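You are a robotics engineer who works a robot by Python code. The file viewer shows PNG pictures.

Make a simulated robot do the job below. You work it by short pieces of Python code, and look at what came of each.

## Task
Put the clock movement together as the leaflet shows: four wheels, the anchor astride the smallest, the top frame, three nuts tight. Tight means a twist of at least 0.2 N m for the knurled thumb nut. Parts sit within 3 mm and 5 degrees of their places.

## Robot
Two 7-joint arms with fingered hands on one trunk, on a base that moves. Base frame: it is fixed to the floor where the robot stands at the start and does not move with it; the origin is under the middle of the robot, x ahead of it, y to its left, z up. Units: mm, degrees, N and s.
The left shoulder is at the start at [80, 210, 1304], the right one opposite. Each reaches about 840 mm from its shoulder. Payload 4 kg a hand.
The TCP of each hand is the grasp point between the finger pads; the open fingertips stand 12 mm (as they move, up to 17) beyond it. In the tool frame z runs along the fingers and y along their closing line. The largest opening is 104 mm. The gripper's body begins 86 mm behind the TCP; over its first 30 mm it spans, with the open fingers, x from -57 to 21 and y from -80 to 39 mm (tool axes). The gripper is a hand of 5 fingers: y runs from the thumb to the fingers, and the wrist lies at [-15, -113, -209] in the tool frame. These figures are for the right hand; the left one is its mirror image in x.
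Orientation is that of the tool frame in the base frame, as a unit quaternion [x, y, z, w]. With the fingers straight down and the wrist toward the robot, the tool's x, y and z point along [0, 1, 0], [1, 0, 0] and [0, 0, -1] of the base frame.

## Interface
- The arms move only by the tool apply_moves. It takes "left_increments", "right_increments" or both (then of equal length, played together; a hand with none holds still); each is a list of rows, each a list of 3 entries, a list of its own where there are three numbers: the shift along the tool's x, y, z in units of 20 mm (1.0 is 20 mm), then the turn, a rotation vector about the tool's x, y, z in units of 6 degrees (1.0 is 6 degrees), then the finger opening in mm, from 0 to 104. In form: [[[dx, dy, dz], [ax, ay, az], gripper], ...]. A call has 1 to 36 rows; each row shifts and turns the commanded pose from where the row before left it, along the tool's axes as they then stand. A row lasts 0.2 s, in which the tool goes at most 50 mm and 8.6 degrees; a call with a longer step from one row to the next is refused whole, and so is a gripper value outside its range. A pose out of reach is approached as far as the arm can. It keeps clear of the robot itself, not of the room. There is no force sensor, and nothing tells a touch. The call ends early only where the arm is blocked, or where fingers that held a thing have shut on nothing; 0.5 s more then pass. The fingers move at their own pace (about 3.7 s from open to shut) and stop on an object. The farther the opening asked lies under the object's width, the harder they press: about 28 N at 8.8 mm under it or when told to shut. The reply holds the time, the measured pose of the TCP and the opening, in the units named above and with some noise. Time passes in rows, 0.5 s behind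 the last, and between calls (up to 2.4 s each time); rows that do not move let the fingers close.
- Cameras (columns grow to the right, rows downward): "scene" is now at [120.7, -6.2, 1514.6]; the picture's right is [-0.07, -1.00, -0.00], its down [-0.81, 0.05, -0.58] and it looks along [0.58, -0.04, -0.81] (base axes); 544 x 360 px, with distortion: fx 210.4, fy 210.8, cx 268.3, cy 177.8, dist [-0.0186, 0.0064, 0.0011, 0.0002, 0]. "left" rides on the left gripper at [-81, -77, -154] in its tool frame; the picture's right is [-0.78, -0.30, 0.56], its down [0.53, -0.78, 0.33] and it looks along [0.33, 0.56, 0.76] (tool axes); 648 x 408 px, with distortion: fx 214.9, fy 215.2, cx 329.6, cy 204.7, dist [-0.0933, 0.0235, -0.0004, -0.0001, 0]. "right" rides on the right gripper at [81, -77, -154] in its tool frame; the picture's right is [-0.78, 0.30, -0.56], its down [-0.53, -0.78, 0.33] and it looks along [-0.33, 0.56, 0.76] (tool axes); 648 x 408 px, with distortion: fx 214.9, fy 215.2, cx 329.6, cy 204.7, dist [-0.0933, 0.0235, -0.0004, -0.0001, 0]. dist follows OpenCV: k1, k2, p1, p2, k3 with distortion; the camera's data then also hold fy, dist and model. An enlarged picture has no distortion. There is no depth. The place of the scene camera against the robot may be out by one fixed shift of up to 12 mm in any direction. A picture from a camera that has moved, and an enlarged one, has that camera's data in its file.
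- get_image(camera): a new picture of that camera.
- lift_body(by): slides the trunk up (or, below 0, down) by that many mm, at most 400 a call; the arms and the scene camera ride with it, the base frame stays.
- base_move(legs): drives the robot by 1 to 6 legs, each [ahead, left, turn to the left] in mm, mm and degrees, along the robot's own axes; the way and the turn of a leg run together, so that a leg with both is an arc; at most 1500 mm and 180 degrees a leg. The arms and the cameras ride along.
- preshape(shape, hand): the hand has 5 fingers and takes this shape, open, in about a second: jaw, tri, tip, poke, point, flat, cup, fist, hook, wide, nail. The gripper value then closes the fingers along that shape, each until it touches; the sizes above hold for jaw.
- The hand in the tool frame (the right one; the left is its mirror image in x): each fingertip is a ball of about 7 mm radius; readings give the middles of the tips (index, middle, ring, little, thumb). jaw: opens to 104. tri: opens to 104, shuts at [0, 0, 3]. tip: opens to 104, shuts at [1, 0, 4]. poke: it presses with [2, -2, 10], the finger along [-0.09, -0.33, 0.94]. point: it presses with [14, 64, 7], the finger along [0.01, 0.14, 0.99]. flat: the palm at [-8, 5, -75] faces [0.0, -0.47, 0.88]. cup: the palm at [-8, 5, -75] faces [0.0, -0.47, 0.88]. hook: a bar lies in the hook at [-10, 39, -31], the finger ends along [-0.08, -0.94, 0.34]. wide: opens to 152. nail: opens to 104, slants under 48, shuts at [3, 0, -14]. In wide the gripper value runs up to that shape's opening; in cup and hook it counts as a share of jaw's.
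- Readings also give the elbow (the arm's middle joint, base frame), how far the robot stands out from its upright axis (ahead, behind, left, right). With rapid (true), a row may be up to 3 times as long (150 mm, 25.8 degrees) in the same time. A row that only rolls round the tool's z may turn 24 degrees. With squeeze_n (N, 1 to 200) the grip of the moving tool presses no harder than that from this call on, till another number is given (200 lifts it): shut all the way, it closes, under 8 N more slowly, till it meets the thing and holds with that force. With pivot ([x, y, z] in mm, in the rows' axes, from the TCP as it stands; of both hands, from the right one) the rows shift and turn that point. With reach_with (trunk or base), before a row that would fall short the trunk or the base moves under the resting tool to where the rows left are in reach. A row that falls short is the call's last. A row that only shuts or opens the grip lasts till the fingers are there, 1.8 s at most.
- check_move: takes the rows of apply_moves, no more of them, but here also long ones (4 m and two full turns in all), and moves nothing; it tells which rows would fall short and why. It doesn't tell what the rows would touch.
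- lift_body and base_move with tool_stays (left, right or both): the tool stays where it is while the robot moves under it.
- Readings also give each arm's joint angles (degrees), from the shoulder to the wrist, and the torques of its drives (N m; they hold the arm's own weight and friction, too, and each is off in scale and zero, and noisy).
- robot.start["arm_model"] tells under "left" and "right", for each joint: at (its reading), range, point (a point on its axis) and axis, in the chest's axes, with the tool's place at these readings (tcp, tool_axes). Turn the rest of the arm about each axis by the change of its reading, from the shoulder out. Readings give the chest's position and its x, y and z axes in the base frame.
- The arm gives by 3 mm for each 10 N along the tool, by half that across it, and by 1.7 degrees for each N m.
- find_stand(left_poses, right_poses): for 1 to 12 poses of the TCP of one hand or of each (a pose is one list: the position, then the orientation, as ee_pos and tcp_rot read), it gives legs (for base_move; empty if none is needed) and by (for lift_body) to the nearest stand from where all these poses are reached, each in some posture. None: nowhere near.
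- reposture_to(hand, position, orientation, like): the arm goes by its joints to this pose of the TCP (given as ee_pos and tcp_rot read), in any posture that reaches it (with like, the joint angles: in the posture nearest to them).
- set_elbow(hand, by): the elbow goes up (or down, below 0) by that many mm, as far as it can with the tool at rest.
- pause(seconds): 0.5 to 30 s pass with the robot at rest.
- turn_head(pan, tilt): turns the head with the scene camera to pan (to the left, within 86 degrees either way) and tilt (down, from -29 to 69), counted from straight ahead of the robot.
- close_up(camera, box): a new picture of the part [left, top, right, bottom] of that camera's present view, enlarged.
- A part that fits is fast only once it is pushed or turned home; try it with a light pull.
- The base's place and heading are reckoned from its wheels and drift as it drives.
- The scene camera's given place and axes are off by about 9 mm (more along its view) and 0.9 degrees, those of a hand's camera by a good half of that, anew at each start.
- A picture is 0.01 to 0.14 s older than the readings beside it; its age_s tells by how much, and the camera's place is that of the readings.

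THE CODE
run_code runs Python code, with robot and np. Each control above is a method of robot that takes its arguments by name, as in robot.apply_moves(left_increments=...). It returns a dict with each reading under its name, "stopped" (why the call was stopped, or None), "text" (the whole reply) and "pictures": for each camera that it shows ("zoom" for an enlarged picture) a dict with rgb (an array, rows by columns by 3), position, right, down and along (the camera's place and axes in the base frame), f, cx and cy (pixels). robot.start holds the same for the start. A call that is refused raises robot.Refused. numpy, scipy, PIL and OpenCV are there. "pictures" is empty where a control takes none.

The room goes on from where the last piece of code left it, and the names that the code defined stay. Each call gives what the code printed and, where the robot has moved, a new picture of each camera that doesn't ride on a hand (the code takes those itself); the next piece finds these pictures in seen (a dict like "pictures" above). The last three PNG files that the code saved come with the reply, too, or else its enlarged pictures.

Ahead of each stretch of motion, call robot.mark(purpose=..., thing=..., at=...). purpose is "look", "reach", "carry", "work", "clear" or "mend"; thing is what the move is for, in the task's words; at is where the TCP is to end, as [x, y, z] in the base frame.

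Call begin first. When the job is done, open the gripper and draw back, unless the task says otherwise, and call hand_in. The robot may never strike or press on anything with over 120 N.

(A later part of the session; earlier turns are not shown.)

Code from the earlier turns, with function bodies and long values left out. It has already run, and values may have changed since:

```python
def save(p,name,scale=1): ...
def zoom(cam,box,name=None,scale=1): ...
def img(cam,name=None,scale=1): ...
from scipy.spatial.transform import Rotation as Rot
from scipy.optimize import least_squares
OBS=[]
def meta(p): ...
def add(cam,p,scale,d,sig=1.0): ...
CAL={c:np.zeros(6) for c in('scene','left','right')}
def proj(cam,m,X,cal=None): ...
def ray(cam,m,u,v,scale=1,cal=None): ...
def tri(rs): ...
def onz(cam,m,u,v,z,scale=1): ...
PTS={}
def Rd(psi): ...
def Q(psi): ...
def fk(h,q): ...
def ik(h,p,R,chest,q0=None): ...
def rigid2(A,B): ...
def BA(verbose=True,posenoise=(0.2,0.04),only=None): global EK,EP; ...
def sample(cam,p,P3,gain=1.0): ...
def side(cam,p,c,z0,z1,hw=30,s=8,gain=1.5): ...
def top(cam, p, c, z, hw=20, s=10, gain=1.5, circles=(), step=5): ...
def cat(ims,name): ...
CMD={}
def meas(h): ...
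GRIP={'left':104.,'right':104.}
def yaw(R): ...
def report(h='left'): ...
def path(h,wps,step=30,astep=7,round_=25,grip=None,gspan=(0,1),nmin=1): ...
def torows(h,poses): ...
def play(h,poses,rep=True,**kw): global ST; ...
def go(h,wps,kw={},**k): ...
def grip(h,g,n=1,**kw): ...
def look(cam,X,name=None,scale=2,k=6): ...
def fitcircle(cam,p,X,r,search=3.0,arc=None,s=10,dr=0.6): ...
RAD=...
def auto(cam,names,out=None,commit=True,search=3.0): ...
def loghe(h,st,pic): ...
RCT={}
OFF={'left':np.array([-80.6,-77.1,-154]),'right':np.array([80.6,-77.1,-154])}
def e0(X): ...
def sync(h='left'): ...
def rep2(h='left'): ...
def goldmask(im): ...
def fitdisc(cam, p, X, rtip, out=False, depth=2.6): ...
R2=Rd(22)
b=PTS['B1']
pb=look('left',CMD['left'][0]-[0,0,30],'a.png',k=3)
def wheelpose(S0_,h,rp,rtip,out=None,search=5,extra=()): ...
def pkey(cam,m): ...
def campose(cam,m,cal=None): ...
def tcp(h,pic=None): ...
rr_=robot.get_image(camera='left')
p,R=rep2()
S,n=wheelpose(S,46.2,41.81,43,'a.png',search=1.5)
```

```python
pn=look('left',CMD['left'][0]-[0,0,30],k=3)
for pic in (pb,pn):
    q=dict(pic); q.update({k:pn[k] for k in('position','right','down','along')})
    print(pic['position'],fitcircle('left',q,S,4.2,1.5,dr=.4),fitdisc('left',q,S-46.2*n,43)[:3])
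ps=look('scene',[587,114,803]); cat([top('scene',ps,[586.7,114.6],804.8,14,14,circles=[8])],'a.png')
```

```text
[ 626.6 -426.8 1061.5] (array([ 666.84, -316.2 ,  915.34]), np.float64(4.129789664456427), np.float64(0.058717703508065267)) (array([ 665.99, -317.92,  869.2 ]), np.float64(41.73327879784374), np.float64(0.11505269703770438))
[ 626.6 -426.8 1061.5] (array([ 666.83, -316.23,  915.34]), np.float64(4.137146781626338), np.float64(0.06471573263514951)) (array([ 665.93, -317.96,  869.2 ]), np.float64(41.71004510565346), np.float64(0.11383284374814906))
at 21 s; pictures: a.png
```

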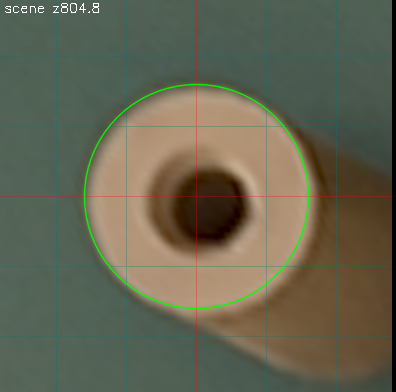

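```python
def xform(S,n,St,dyaw=0,k=1.0):
    ax=np.cross(n,[0,0,1.]); Rc=(Rot.from_euler('z',dyaw,degrees=True)*Rot.from_rotvec(ax*k)).as_matrix()
    p,R=tcp('left'); pn=np.array(St)+Rc@(p-S)
    return CMD['left'][0]+pn-p, Rc@CMD['left'][1]
def gos(h,wps,hold=1,kw={},**k):
    ps=path(h,wps,**k); return play(h,ps+[ps[-1]]*hold,**kw)
St=PTS['B1']+[0,0,51+17]
w=xform(S,n,St)
gos('left',[w],step=12)
p,R=rep2()
auto('left',['B2','B3','B4','B5'],search=3); BA(only=['B1'],posenoise=(0.5,0.12),verbose=False); print(PTS['B1'],list(EK.values())[-1])
p,R=rep2()
S,n=wheelpose(St,46.2,41.81,43,'a.png',search=2.5); print(R.T@(S-p),R.T@n)
pb=look('left',CMD['left'][0]-[0,0,30],'b.png',k=2.5)
```

```text
t 22.4 left pos [ 674.9 -327.4  876.1] yaw 21.8 z-axis [0.018, 0.0337, -0.9993] open 15.6 | meas-cmd [0.29 0.44 2.5 ] [-0.54  0.19 -0.14] stopped None
  tips [[-8.9, 9.3, 3.0], [8.7, 17.4, 4.1], [25.3, -5.1, -65.5], [36.9, -5.1, -70.0], [1.6, -15.1, 1.6]] 
  q [-18.2  10.2 -20.1  91.5 -30.2 -81.7  58.4] tau [-0.07  7.99  0.28  6.69 -0.89  0.5   0.06] chest z 1303.3
  cam-tcp [ 673.38 -326.58  874.6 ] yaw 21.87 err [-1.23  1.26  1.01] [-0.52  0.05 -0.11]
left B2 [1.38 0.45] r 6.52 e 0.02 ok
left B3 [1.35 0.5 ] r 6.51 e 0.02 ok
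left B4 [1.43 0.51] r 6.52 e 0.02 ok
left B5 [1.41 0.43] r 6.51 e 0.01 ok
rms 0.46128789691476524 epoch [ 1.43  4.15 -0.15]
[ 671.5  -321.62  816.25] [ 0.17  0.34 -0.26 -0.06  0.03  0.05]
  cam-tcp [ 672.78 -326.83  874.48] yaw 21.85 err [-1.83  1.01  0.89] [-0.53  0.14 -0.13]
shoulder fit [ 671.35 -321.82  884.21] 4.14 0.04 disc fit [ 671.44 -321.99  838.01] 41.33 0.03
shoulder [ 671.94 -320.33  882.31] tilt deg [0.06 0.63] res 0.0400306024238688 lower shoulder [ 671.88 -320.89  831.31] tip [ 671.87 -320.99  822.31]
[ 6.54  1.87 -7.61] [ 0.03  0.04 -1.  ]
at 22 s; pictures: scene, a.png, b.png
```

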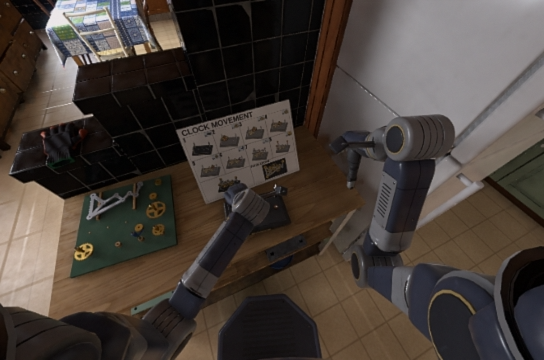

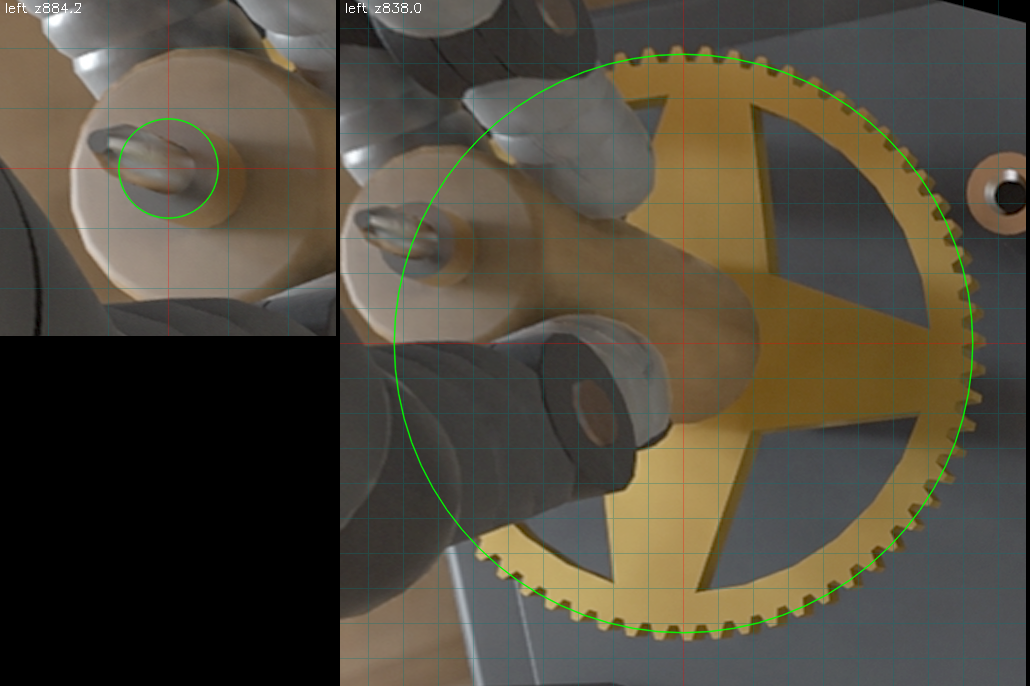

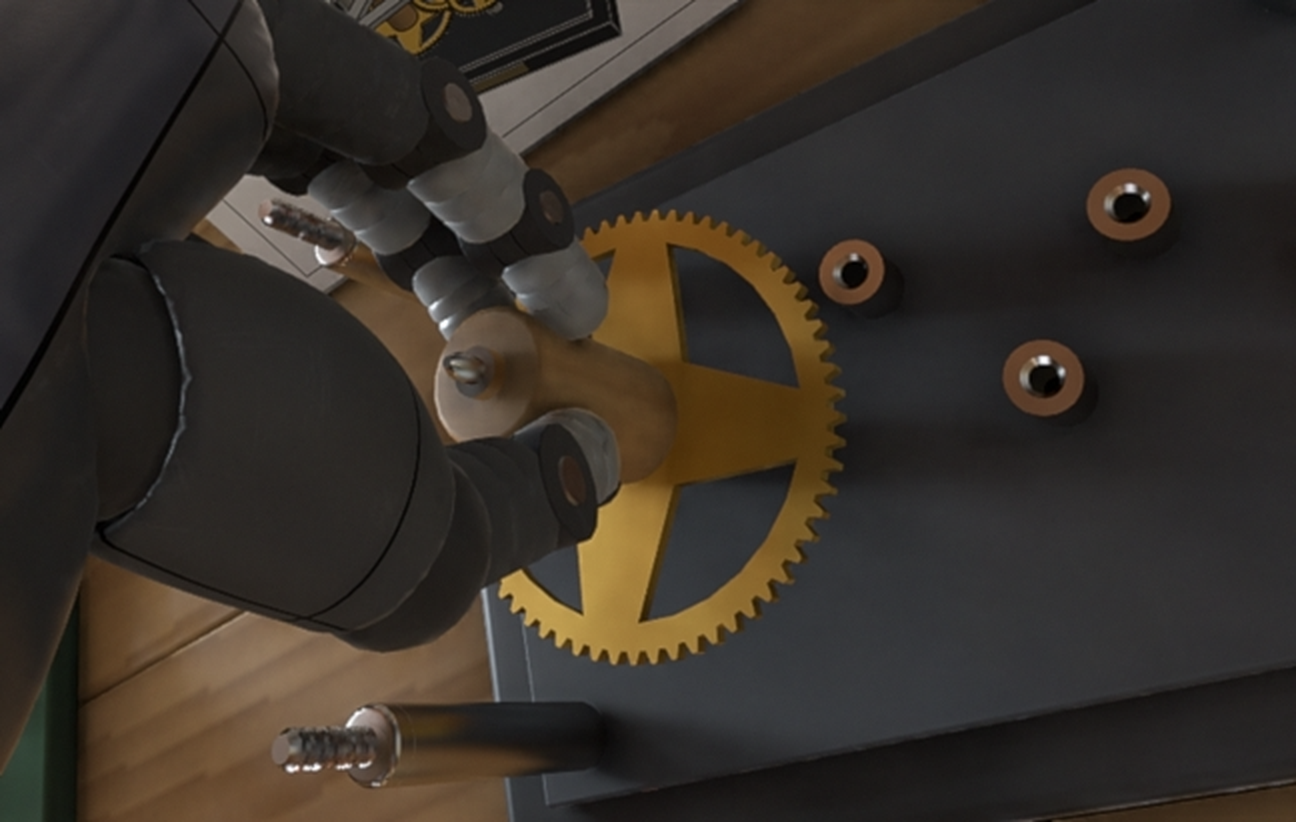

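```python
w1=xform(S,n,PTS['B1']+[0,0,51+11],k=.7); w2=xform(S,n,PTS['B1']+[0,0,51-1.5],k=.7)
gos('left',[w1,w2],step=4,round_=2)
def quick(cam,names,search=3.0):
    """tie the present picture's pose to known points (no change of the map)"""
    obs=[]
    for n_ in names:
        p=look(cam,PTS[n_]); X,r_,e=fitcircle(cam,p,PTS[n_],RAD[n_],search)
        if e<0.1 and abs(r_-RAD[n_])<0.3: obs.append((n_,p,proj(cam,p,X)))
    if not obs: print(cam,'no refs'); return
    def res(x): return np.concatenate([(proj(cam,p,PTS[n_],{cam:CAL[cam]+x})-uv)/0.6 for n_,p,uv in obs]+[x[:3]/.6,x[3:]/.12])
    f=least_squares(res,np.zeros(6),loss='soft_l1'); EK[pkey(cam,obs[0][1])]=f.x; print(cam,'refs',[o[0] for o in obs],f.x,'max px',abs(f.fun[:-6]).max().round(2))
quick('left',['B2','B3','B4','B5']); p,R=rep2()
S,n=wheelpose(PTS['B1']+[0,0,51],46.2,41.81,43,'a.png',search=2.5); print(R.T@(S-p),R.T@n)
pb=look('left',CMD['left'][0]-[0,0,30],'b.png',k=2.5)
```

```text
t 24.3 left pos [ 675.6 -328.5  861. ] yaw 21.8 z-axis [0.0175, 0.0437, -0.9989] open 16.2 | meas-cmd [1.42 0.58 4.01] [-0.42  0.26 -0.14] stopped None
  tips [[-7.7, 9.7, 4.1], [9.1, 15.7, 3.5], [25.3, -5.1, -65.5], [36.9, -5.1, -70.0], [0.4, -15.5, 2.0]] 
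  q [-18.4  10.  -20.3  88.6 -31.  -79.5  60.2] tau [ 0.12  6.5   0.18  4.85 -0.54  0.37  0.05] chest z 1303.3
left refs ['B2', 'B3', 'B4', 'B5'] [-0.47 -0.13  0.2   0.05 -0.07  0.05] max px 0.22
  cam-tcp [ 673.54 -328.51  859.71] yaw 21.86 err [-0.64  0.57  2.72] [-0.31  0.13 -0.1 ]
shoulder fit [ 672.92 -321.59  867.25] 4.24 0.05 disc fit [ 672.   -321.27  821.05] 41.94 0.19
shoulder [ 672.63 -322.39  868.14] tilt deg [ 0.88 -0.87] res 0.040398790094023695 lower shoulder [ 671.86 -321.61  817.15] tip [ 671.72 -321.48  808.15]
[ 6.3   1.74 -8.16] [ 0.02  0.04 -1.  ]
at 24 s; pictures: scene, a.png, b.png
```

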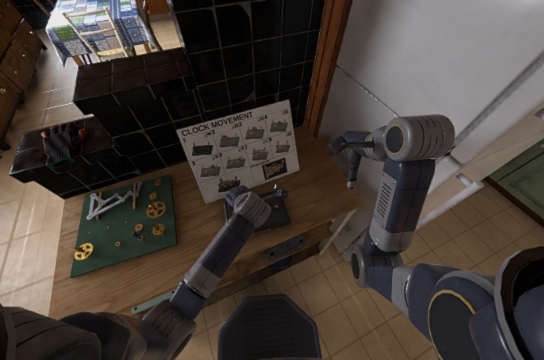

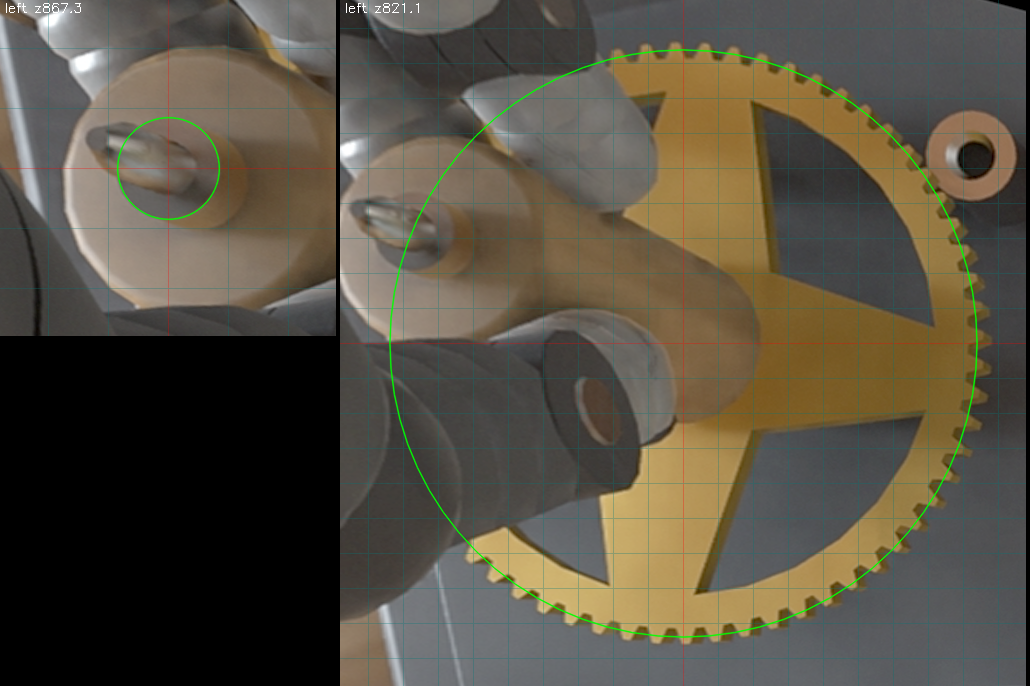

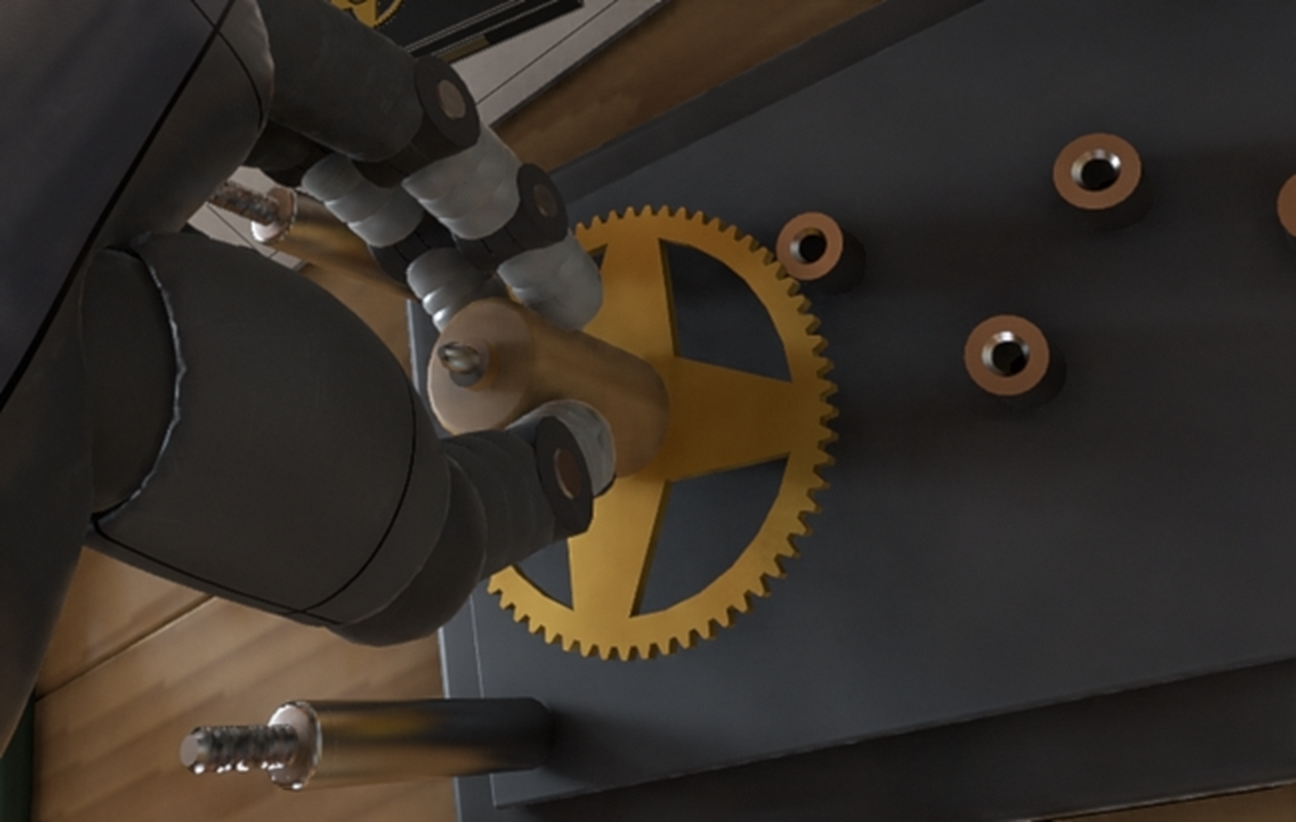

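```python
p,R=CMD['left']
robot.mark(purpose='clear',thing='big wheel',at=(p+[0,0,70]).tolist())
grip('left',38)
quick('left',['B2','B3','B4','B5']); rep2()
S,n=wheelpose(PTS['B1']+[0,0,51],46.2,41.81,43,'a.png',search=2.5)
pb=look('left',CMD['left'][0]-[0,0,30],'b.png',k=2.5)
```

```text
t 25.8 left pos [ 674.4 -326.9  858.8] yaw 21.8 z-axis [0.0164, 0.042, -0.999] open 39.2 | meas-cmd [0.22 2.18 1.81] [-0.51  0.33 -0.14] stopped None
  tips [[-8.2, 24.8, 3.8], [8.7, 25.8, 4.3], [24.6, -8.2, -57.3], [36.3, -9.6, -63.1], [0.9, -25.7, 2.4]] 
  q [-18.4  10.  -20.3  88.5 -31.  -79.4  60.2] tau [-0.29  7.92 -0.13  5.77 -0.7   0.43  0.03] chest z 1303.3
left refs ['B2', 'B3', 'B4', 'B5'] [-0.33  0.63  0.19 -0.06 -0.09  0.04] max px 0.49
  cam-tcp [ 673.47 -328.07  858.37] yaw 21.88 err [-0.71  1.01  1.38] [-0.35  0.27 -0.09]
shoulder fit [ 672.07 -320.94  867.25] 4.24 0.02 disc fit [ 672.07 -321.12  821.05] 41.99 0.09
shoulder [ 671.81 -321.72  868.03] tilt deg [-0.08 -0.2 ] res 0.055827675624563255 lower shoulder [ 671.88 -321.54  817.03] tip [ 671.89 -321.51  808.03]
at 26 s; pictures: scene, a.png, b.png
```

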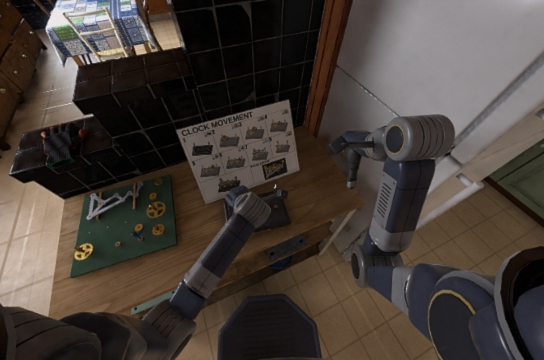

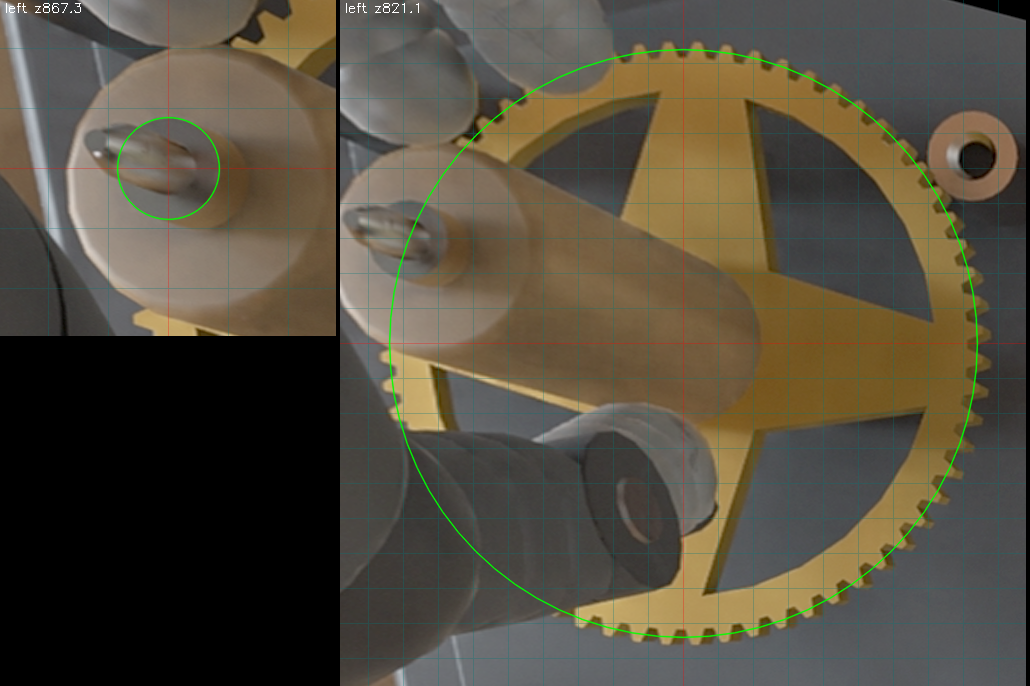

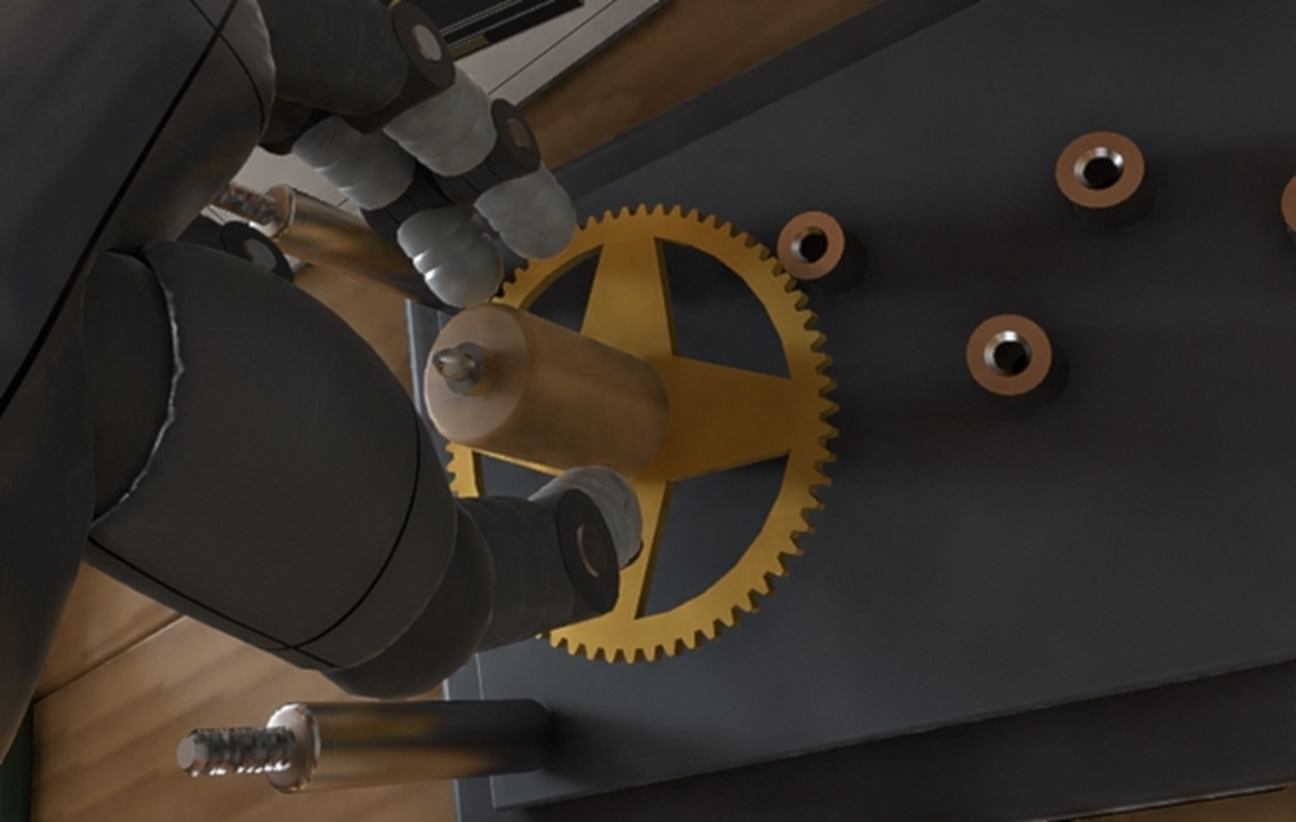

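```python
p,R=CMD['left']
go('left',[(p+[0,0,65],R)],step=25,kw=dict(rep=False))
g=np.array([*PTS['W2s'][:2],849])
robot.mark(purpose='reach',thing='second wheel',at=g.tolist())
ST=robot.preshape(shape='tip',hand='left'); GRIP['left']=104; report()
R2=Rd(22)
gos('left',[(p+[10,80,85],R2),(g+[0,-20,85],R2),(g+[0,0,32],R2)],step=36,round_=40,grip=30,hold=2)
pb=look('left',PTS['W2s'],'a.png',k=2.5)
auto('left',['nutA','nutB','nutC','peg3','Fa','Fw3','Fp3','W2s','Ans'],'b.png',search=3)
auto('scene',['B2','B3','B4','B5'],search=2); auto('right',['B2','B3','B4','B5'],search=3)
PTS['C1s']=PTS['B1']+[0,0,51.5]; RAD['C1s']=4.15
cat(auto('scene',['C1s'],search=1.5)+auto('right',['C1s'],search=1.5),'c.png')
BA(only=['B1','C1s','S1','S2','S3','W2s','W1s'],posenoise=(0.5,0.12)); rep2()
```

```text
t 27.9 left pos [ 673.9 -327.4  923.6] yaw 22.0 z-axis [0.0191, 0.0426, -0.9989] open 89.5 | meas-cmd [-0.28  1.68  1.61] [-0.48  0.16  0.02] stopped None
  tips [[0.0, 58.5, 2.1], [9.6, -3.8, -45.2], [24.8, -7.2, -54.3], [36.7, -7.5, -61.2], [0.6, -59.2, 2.0]] 
  q [-19.   13.9 -19.9  97.1 -29.3 -90.2  54.3] tau [-0.36  8.22  0.25  5.49 -0.72  0.53  0.07] chest z 1303.3
t 31.9 left pos [705.7  10.7 881. ] yaw 21.9 z-axis [-0.0017, -0.0061, -1.0] open 29.2 | meas-cmd [ 0.78  3.09 -0.  ] [-0.35  0.1  -0.08] stopped None
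  tips [[-0.2, 22.0, 4.2], [9.3, -4.0, -47.2], [24.8, -7.2, -54.3], [36.3, -7.8, -62.2], [0.6, -21.5, 3.4]] 
  q [ 20.5  13.7   8.4  88.8   3.4 -65.8  -8.5] tau [-0.55  9.35 -0.43  5.95  0.04  0.78  0.09] chest z 1304.9
left nutA [ 1.64 -1.17] r 3.28 e 0.01 ok
left nutB [ 1.59 -1.16] r 3.28 e 0.02 ok
left nutC [ 1.61 -1.07] r 3.33 e 0.04 ok
left peg3 [2.25 2.47] r 2.53 e 0.25 REJECT
left Fa [-3.16  0.86] r 2.51 e 0.20 REJECT
left Fw3 [ 2.6  -2.07] r 2.45 e 0.20 REJECT
left Fp3 [ 1.47 -1.03] r 3.17 e 0.03 ok
left W2s [ 1.45 -0.98] r 4.21 e 0.04 ok
left Ans [ 1.49 -1.08] r 4.22 e 0.04 ok
scene B2 [ 0.29 -0.01] r 6.47 e 0.08 ok
scene B3 [0.18 0.15] r 6.54 e 0.03 ok
scene B4 [0.21 0.16] r 6.54 e 0.04 ok
scene B5 [0.34 0.16] r 6.54 e 0.04 ok
right B2 [-0.11 -0.36] r 6.59 e 0.03 ok
right B3 [-0.12 -0.29] r 6.57 e 0.02 ok
right B4 [-0.16 -0.38] r 6.58 e 0.02 ok
right B5 [-0.11 -0.38] r 6.58 e 0.02 ok
scene C1s [-0.84 -0.32] r 4.14 e 0.12 REJECT
right C1s [ 0.37 -0.33] r 4.20 e 0.04 ok
scene [ -4.96   1.33 -11.57  -0.5    0.28   0.27] +- [1.16 1.3  1.42 0.09 0.08 0.09]
left [0.43 2.1  0.53 0.09 0.06 0.4 ] +- [0.56 0.6  1.36 0.08 0.09 0.09]
right [ 0.15 -0.65  1.4   0.24 -0.09 -0.04] +- [1.3  1.   1.19 0.11 0.1  0.1 ]
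B1 [ 671.29 -321.95  816.51] +- [0.78 0.93 1.32] res mm [0.2 0.2 0.  0.1]
C1s [ 673.97 -316.79  858.47] +- [0.7  0.59 0.34] res mm [0.]
S1 [ 615.44 -289.77  868.16] +- [0.75 0.91 1.32] res mm [0.  0.4 0.2]
S2 [ 709.21 -270.05  868.17] +- [0.77 0.93 1.31] res mm [0.4 0.2 0.7 0.2]
S3 [ 743.41 -442.49  868.14] +- [0.91 1.01 1.32] res mm [0.5 0.1]
W1s [586.58 114.35 856.23] +- [0.51 0.87 1.21] res mm [0.1 0.1 0.1 0.1 0.1 0.1 0. ]
W2s [704.96   7.34 856.2 ] +- [0.58 0.88 1.22] res mm [0.3 0.1 0.  0. ]
rms 0.452454517454674 epoch [ 1.27  4.14 -0.14]
  cam-tcp [704.41   9.35 879.97] yaw 21.97 err [-0.51  1.75 -1.03] [-0.13  0.11 -0.03]
at 32 s; pictures: scene, a.png, b.png, c.png
```

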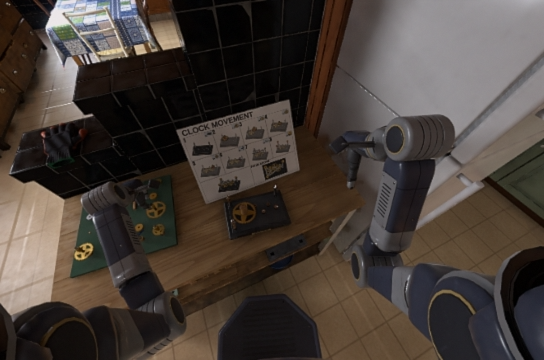

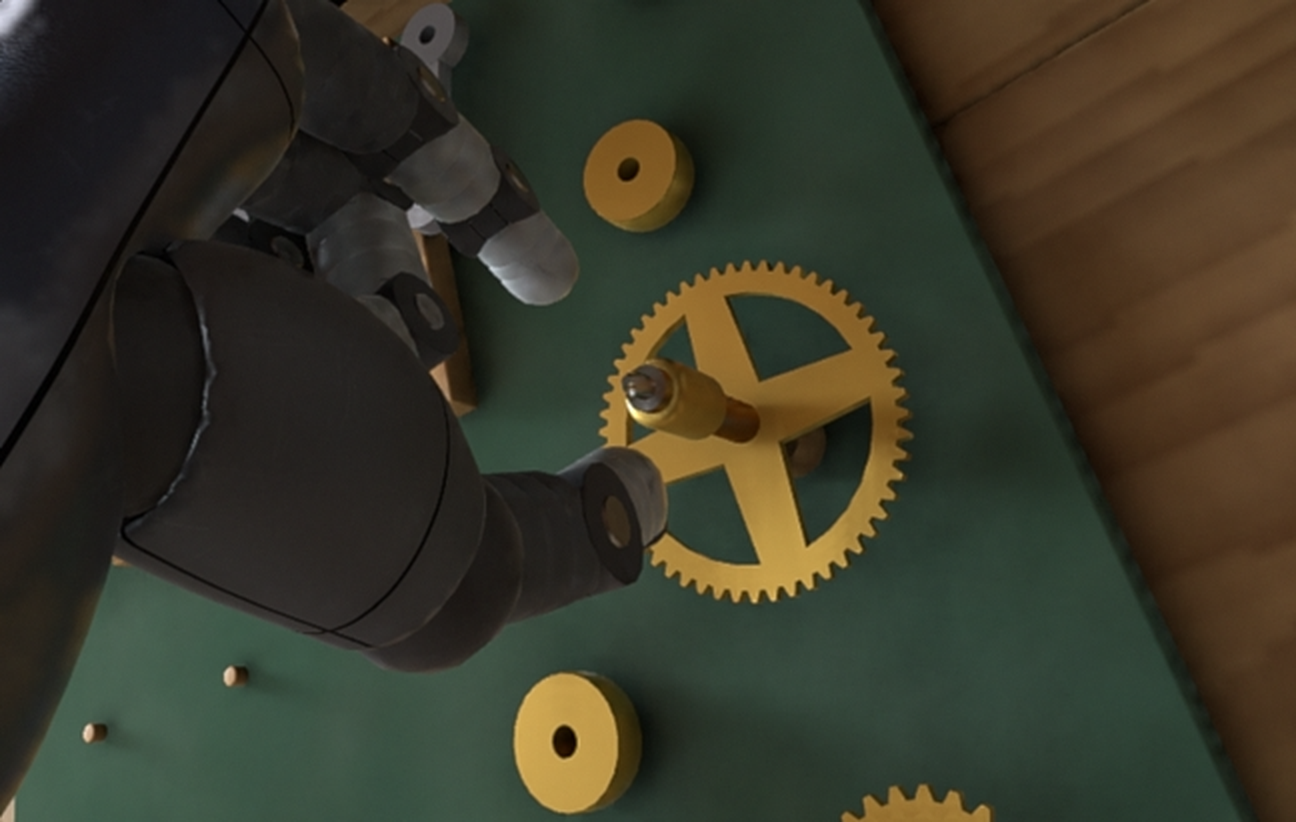

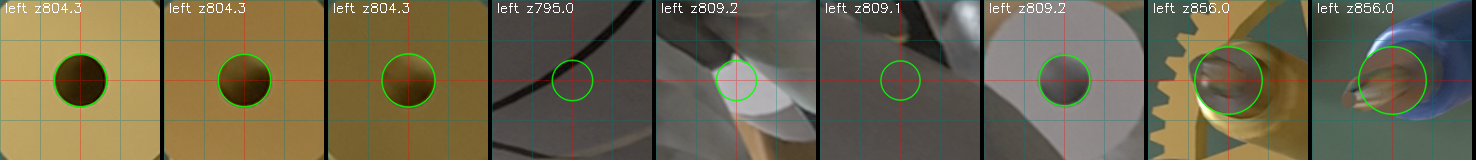

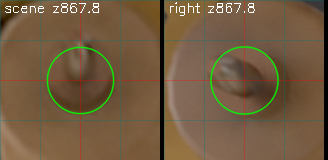

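```python
OBS[:]=[o for o in OBS if o[2]!='C1s']
BA(verbose=False,posenoise=(0.9,0.12)); print(CAL)
def quick(cam,names,search=3.5):
    obs=[]
    for n_ in names:
        p=look(cam,PTS[n_]); X,r_,e=fitcircle(cam,p,PTS[n_],RAD[n_],search)
        if e<0.09 and abs(r_-RAD[n_])<0.25: obs.append((n_,p,proj(cam,p,X)))
    if not obs: print(cam,'no refs'); return
    def res(x): return np.concatenate([(proj(cam,p,PTS[n_],{cam:CAL[cam]+x})-uv)/0.6 for n_,p,uv in obs]+[x[:3]/1.,x[3:]/.12])
    f=least_squares(res,np.zeros(6),loss='soft_l1'); EK[pkey(cam,obs[0][1])]=f.x; print(cam,'refs',[o[0] for o in obs],f.x,'max px',abs(f.fun[:-6]).max().round(2))
def discref(name,h0,rtip):
    S=PTS[name]; Xs,rs,es=fitcircle('left',look('left',S),S,4.2,1.5,dr=.4)
    for it in range(2):
        D0=Xs-[0,0,h0]; pd=look('left',D0,k=min(6,3.5*43/rtip)); Xd,rd,ed,E=fitdisc('left',pd,D0,rtip); o,_=campose('left',pd)
        d=Xd-o; t=((Xs-o)[:2]@d[:2])/(d[:2]@d[:2]); X=o+t*d; h0=Xs[2]-X[2]
    print(name,'shoulder',Xs,round(rs,2),round(es,2),'h',h0,'rp',rd*t,'lateral',(X-Xs)[:2],'e',ed); return h0,rd*t,rtip
WD={'W1':(46.2,41.81,43)}; WD['W2']=discref('W2s',40,35)
def rel(target,Rt):
    p,R=tcp('left'); return CMD['left'][0]+np.array(target)-p, Rt
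g=PTS['W2s']-[0,0,6.8]
gos('left',[rel(g+[0,0,18],Rd(22)),rel(g,Rd(22))],step=10,round_=5,grip=24,hold=1)
quick('left',['nutA','nutB','nutC','Ans','W2s']); p,R=rep2(); print('axis in tool',R.T@(PTS['W2s']-p))
pb=look('left',PTS['W2s']-[0,0,15],'a.png',k=4)
```

```text
rms 0.44482735605805024 epoch [ 1.21  4.04 -0.13]
{'scene': array([ -4.85,   1.07, -11.42,  -0.53,   0.27,   0.26]), 'left': array([0.45, 2.08, 0.73, 0.08, 0.05, 0.4 ]), 'right': array([ 0.08, -0.64,  1.7 ,  0.25, -0.11, -0.04])}
W2s shoulder [704.83   7.51 856.14] 4.19 0.04 h 39.873959485527735 rp 33.69549005678224 lateral [-0.08  0.03] e 0.04368561835403284
t 33.5 left pos [706.3   7.1 850.1] yaw 22.0 z-axis [-0.0034, -0.005, -1.0] open 24.6 | meas-cmd [ 0.8   1.5  -0.34] [-0.29  0.19  0.02] stopped None
  tips [[-0.3, 19.2, 3.4], [9.3, -4.0, -47.2], [24.8, -7.2, -54.3], [36.3, -7.8, -62.2], [-0.1, -20.1, 2.9]] 
  q [ 20.1  12.1   8.3  84.8   3.5 -60.2  -8.4] tau [-0.73  8.28 -0.41  6.61 -0.02  0.76  0.1 ] chest z 1304.9
left refs ['nutA', 'nutB', 'nutC', 'W2s'] [ 0.3  -1.03 -0.21 -0.05 -0.04  0.03] max px 0.35
  cam-tcp [704.3    6.45 849.96] yaw 21.93 err [-1.2   0.86 -0.48] [-0.13  0.07 -0.07]
axis in tool [ 0.77  0.88 -6.18]
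at 34 s; pictures: scene, a.png
```

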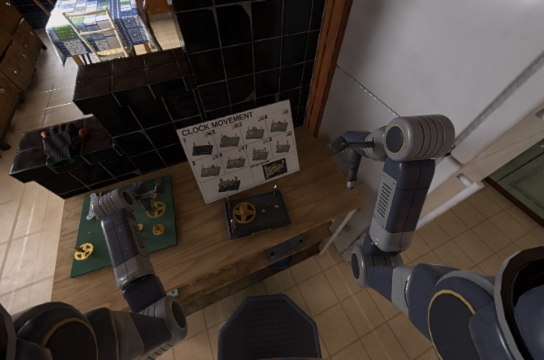

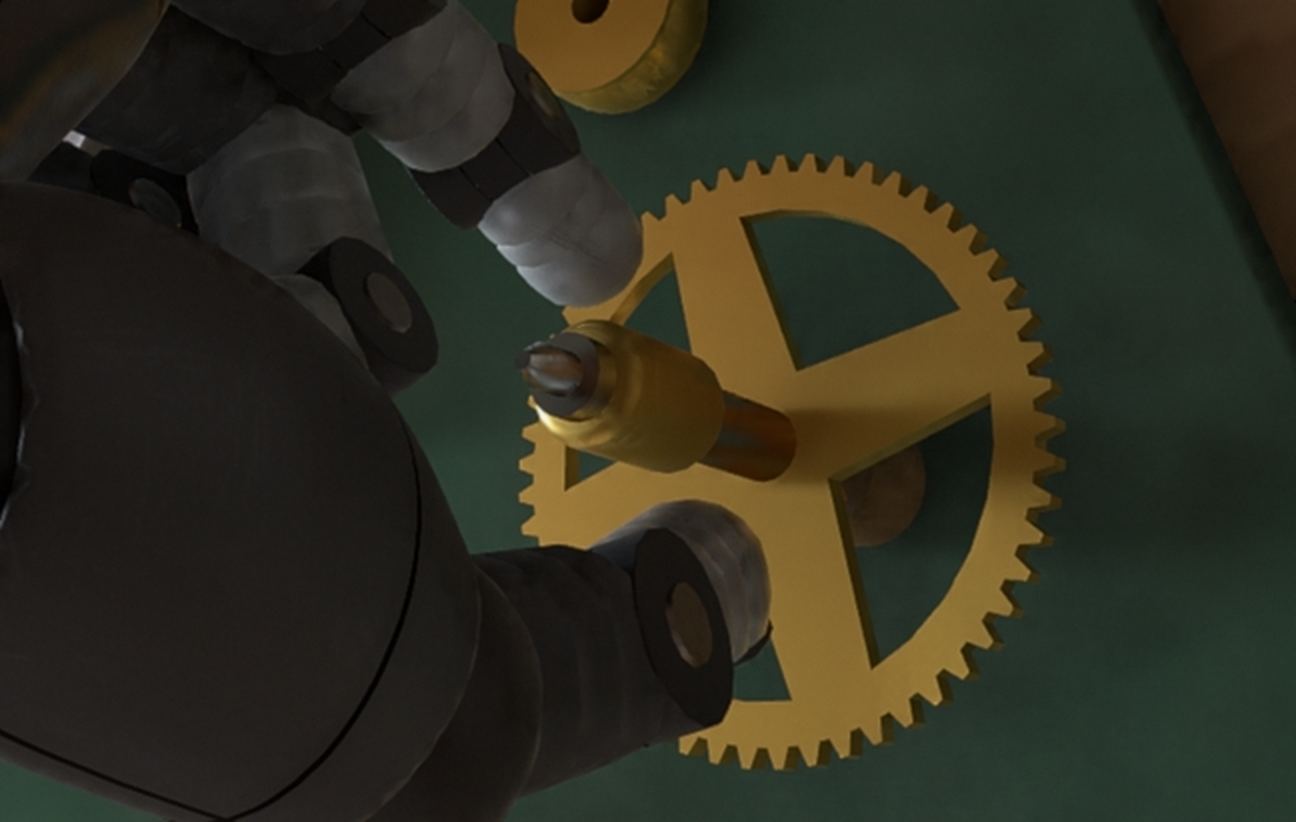

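```python
def centre_close(X,want,sq):
    p,R=tcp('left'); d=R@(R.T@(X-p)-np.array(want)); pc,Rc=CMD['left']
    play('left',[(pc+d,Rc,GRIP['left']),(pc+d,Rc,0)],squeeze_n=sq)
centre_close(PTS['W2s'],[-0.3,-0.3,-7.2],10)
quick('left',['nutA','nutB','nutC']); p,R=rep2()
S,n=wheelpose(PTS['W2s'],*WD['W2'],'b.png',search=2); print(R.T@(S-p),R.T@n)
pb=look('left',PTS['W2s']-[0,0,15],'a.png',k=4)
```

```text
t 35.2 left pos [707.7   7.3 850.5] yaw 21.9 z-axis [-0.0006, -0.0044, -1.0] open 10.3 | meas-cmd [1.51 0.27 1.08] [-0.25  0.03 -0.08] stopped None
  tips [[-0.7, 9.9, 4.1], [8.5, -4.5, -52.7], [24.5, -6.9, -59.3], [36.0, -8.2, -65.6], [-0.7, -13.1, 1.7]] 
  q [ 20.2  12.3   8.3  84.4   3.6 -60.   -8.6] tau [-0.12  8.69 -0.47  6.65  0.15  0.97  0.02] chest z 1304.9
left refs ['nutA', 'nutB', 'nutC'] [-0.37 -0.17  0.1  -0.   -0.03 -0.03] max px 0.23
  cam-tcp [705.08   7.48 848.9 ] yaw 21.86 err [-1.11  0.45 -0.52] [-0.2   0.02 -0.14]
shoulder fit [704.38   7.26 856.14] 4.21 0.05 disc fit [704.25   7.17 816.26] 33.64 0.04
shoulder [704.4    7.34 856.  ] tilt deg [0.16 0.11] res 0.02003051915595222 lower shoulder [704.26   7.24 805.  ] tip [704.24   7.22 796.  ]
[ 0.09 -0.69 -7.09] [-0.  0. -1.]
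at 35 s; pictures: scene, b.png, a.png
```

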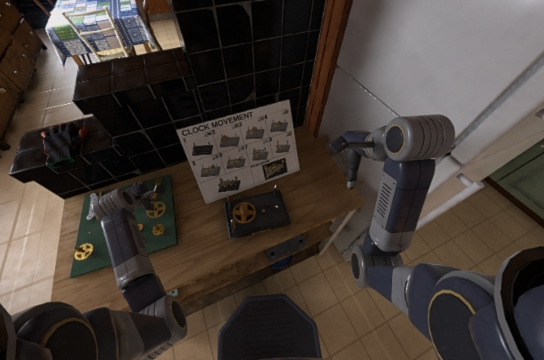

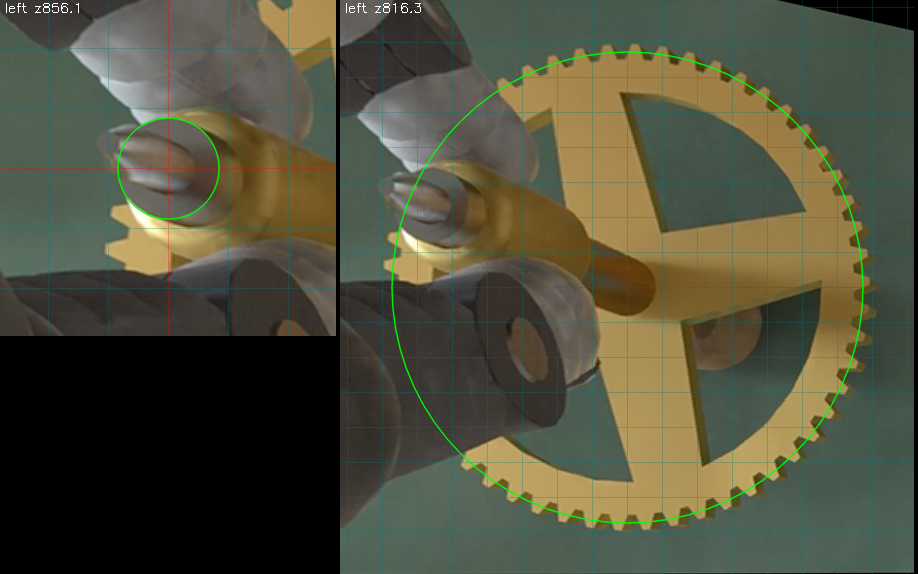

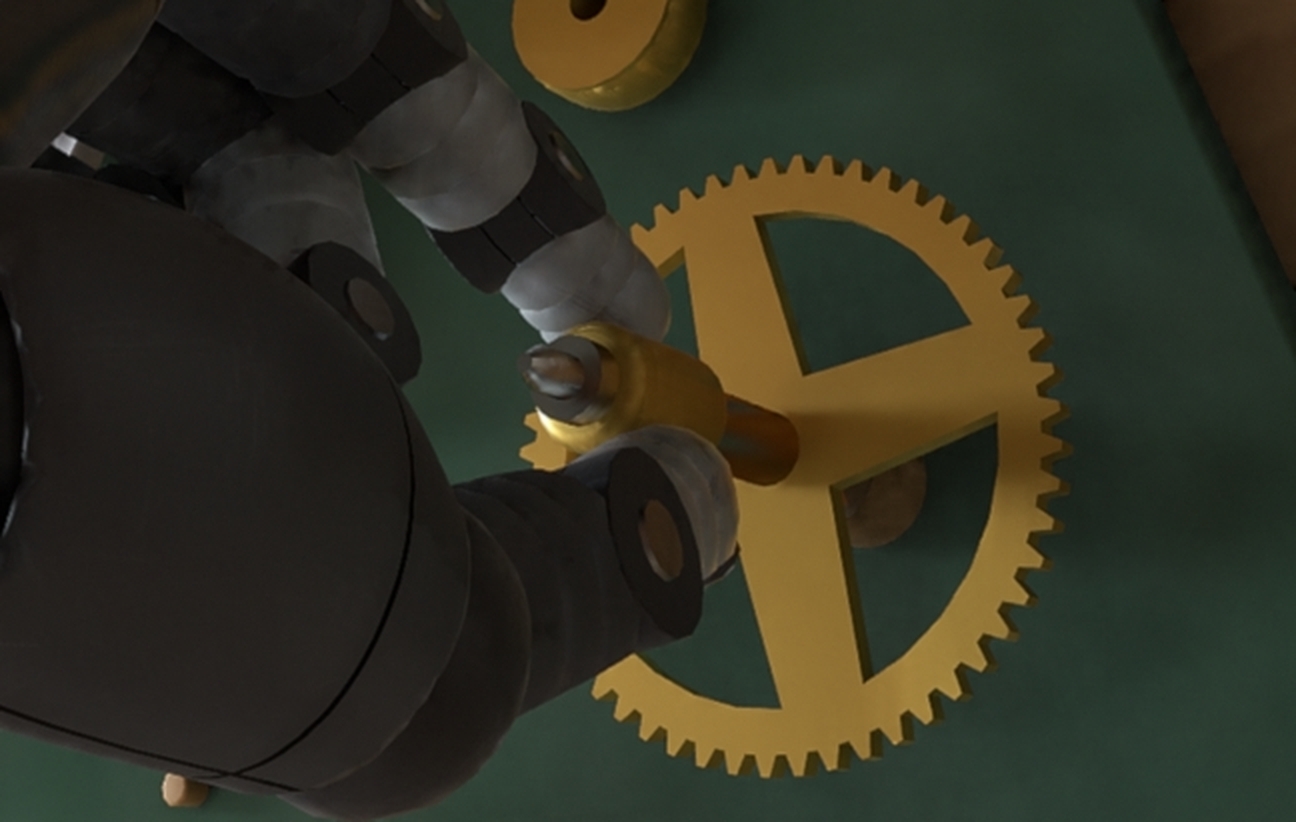

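```python
robot.mark(purpose='carry',thing='second wheel',at=[*PTS['B2'][:2],861])
def liftrows(zs=(1.5,4,7,10,14,20,28)):
    p,R=CMD['left']; return [(p+[0,0,z],R,GRIP['left']) for z in zs]
inh=R.T@(S-p)
play('left',liftrows())
quick('left',['nutA','nutB','nutC']); p,R=rep2()
S,n=wheelpose(p+R@inh,*WD['W2'],'b.png',search=3); print(R.T@(S-p),R.T@n)
pb=look('left',S-[0,0,15],'a.png',k=4); ps=look('scene',S-[0,0,35],'c.png')
```

```text
t 37.0 left pos [706.    9.9 878. ] yaw 21.9 z-axis [-0.0006, -0.0044, -1.0] open 9.3 | meas-cmd [-0.19  2.87  0.58] [-0.25  0.03 -0.08] stopped None
  tips [[-0.7, 9.9, 4.1], [7.9, -2.5, -58.8], [24.8, -4.3, -66.2], [37.2, -5.0, -71.1], [0.6, -12.1, 2.3]] 
  q [ 20.3  13.7   8.4  88.3   3.3 -65.2  -8.4] tau [-0.23  9.7  -0.33  6.42  0.18  0.83  0.04] chest z 1304.9
left refs ['nutA', 'nutB', 'nutC'] [-0.69  0.05 -0.03  0.02 -0.03  0.02] max px 0.35
  cam-tcp [705.51   8.51 876.41] yaw 21.91 err [-0.68  1.48 -1.01] [-0.19  0.06 -0.09]
shoulder fit [704.89   8.21 883.5 ] 4.2 0.04 disc fit [704.97   8.22 843.63] 33.68 0.03
shoulder [704.92   8.27 883.37] tilt deg [-0.12 -0.06] res 0.028747397680309206 lower shoulder [705.02   8.32 832.37] tip [705.04   8.33 823.37]
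[-0.02 -0.65 -6.96] [-0. -0. -1.]
at 37 s; pictures: scene, b.png, a.png, c.png
```

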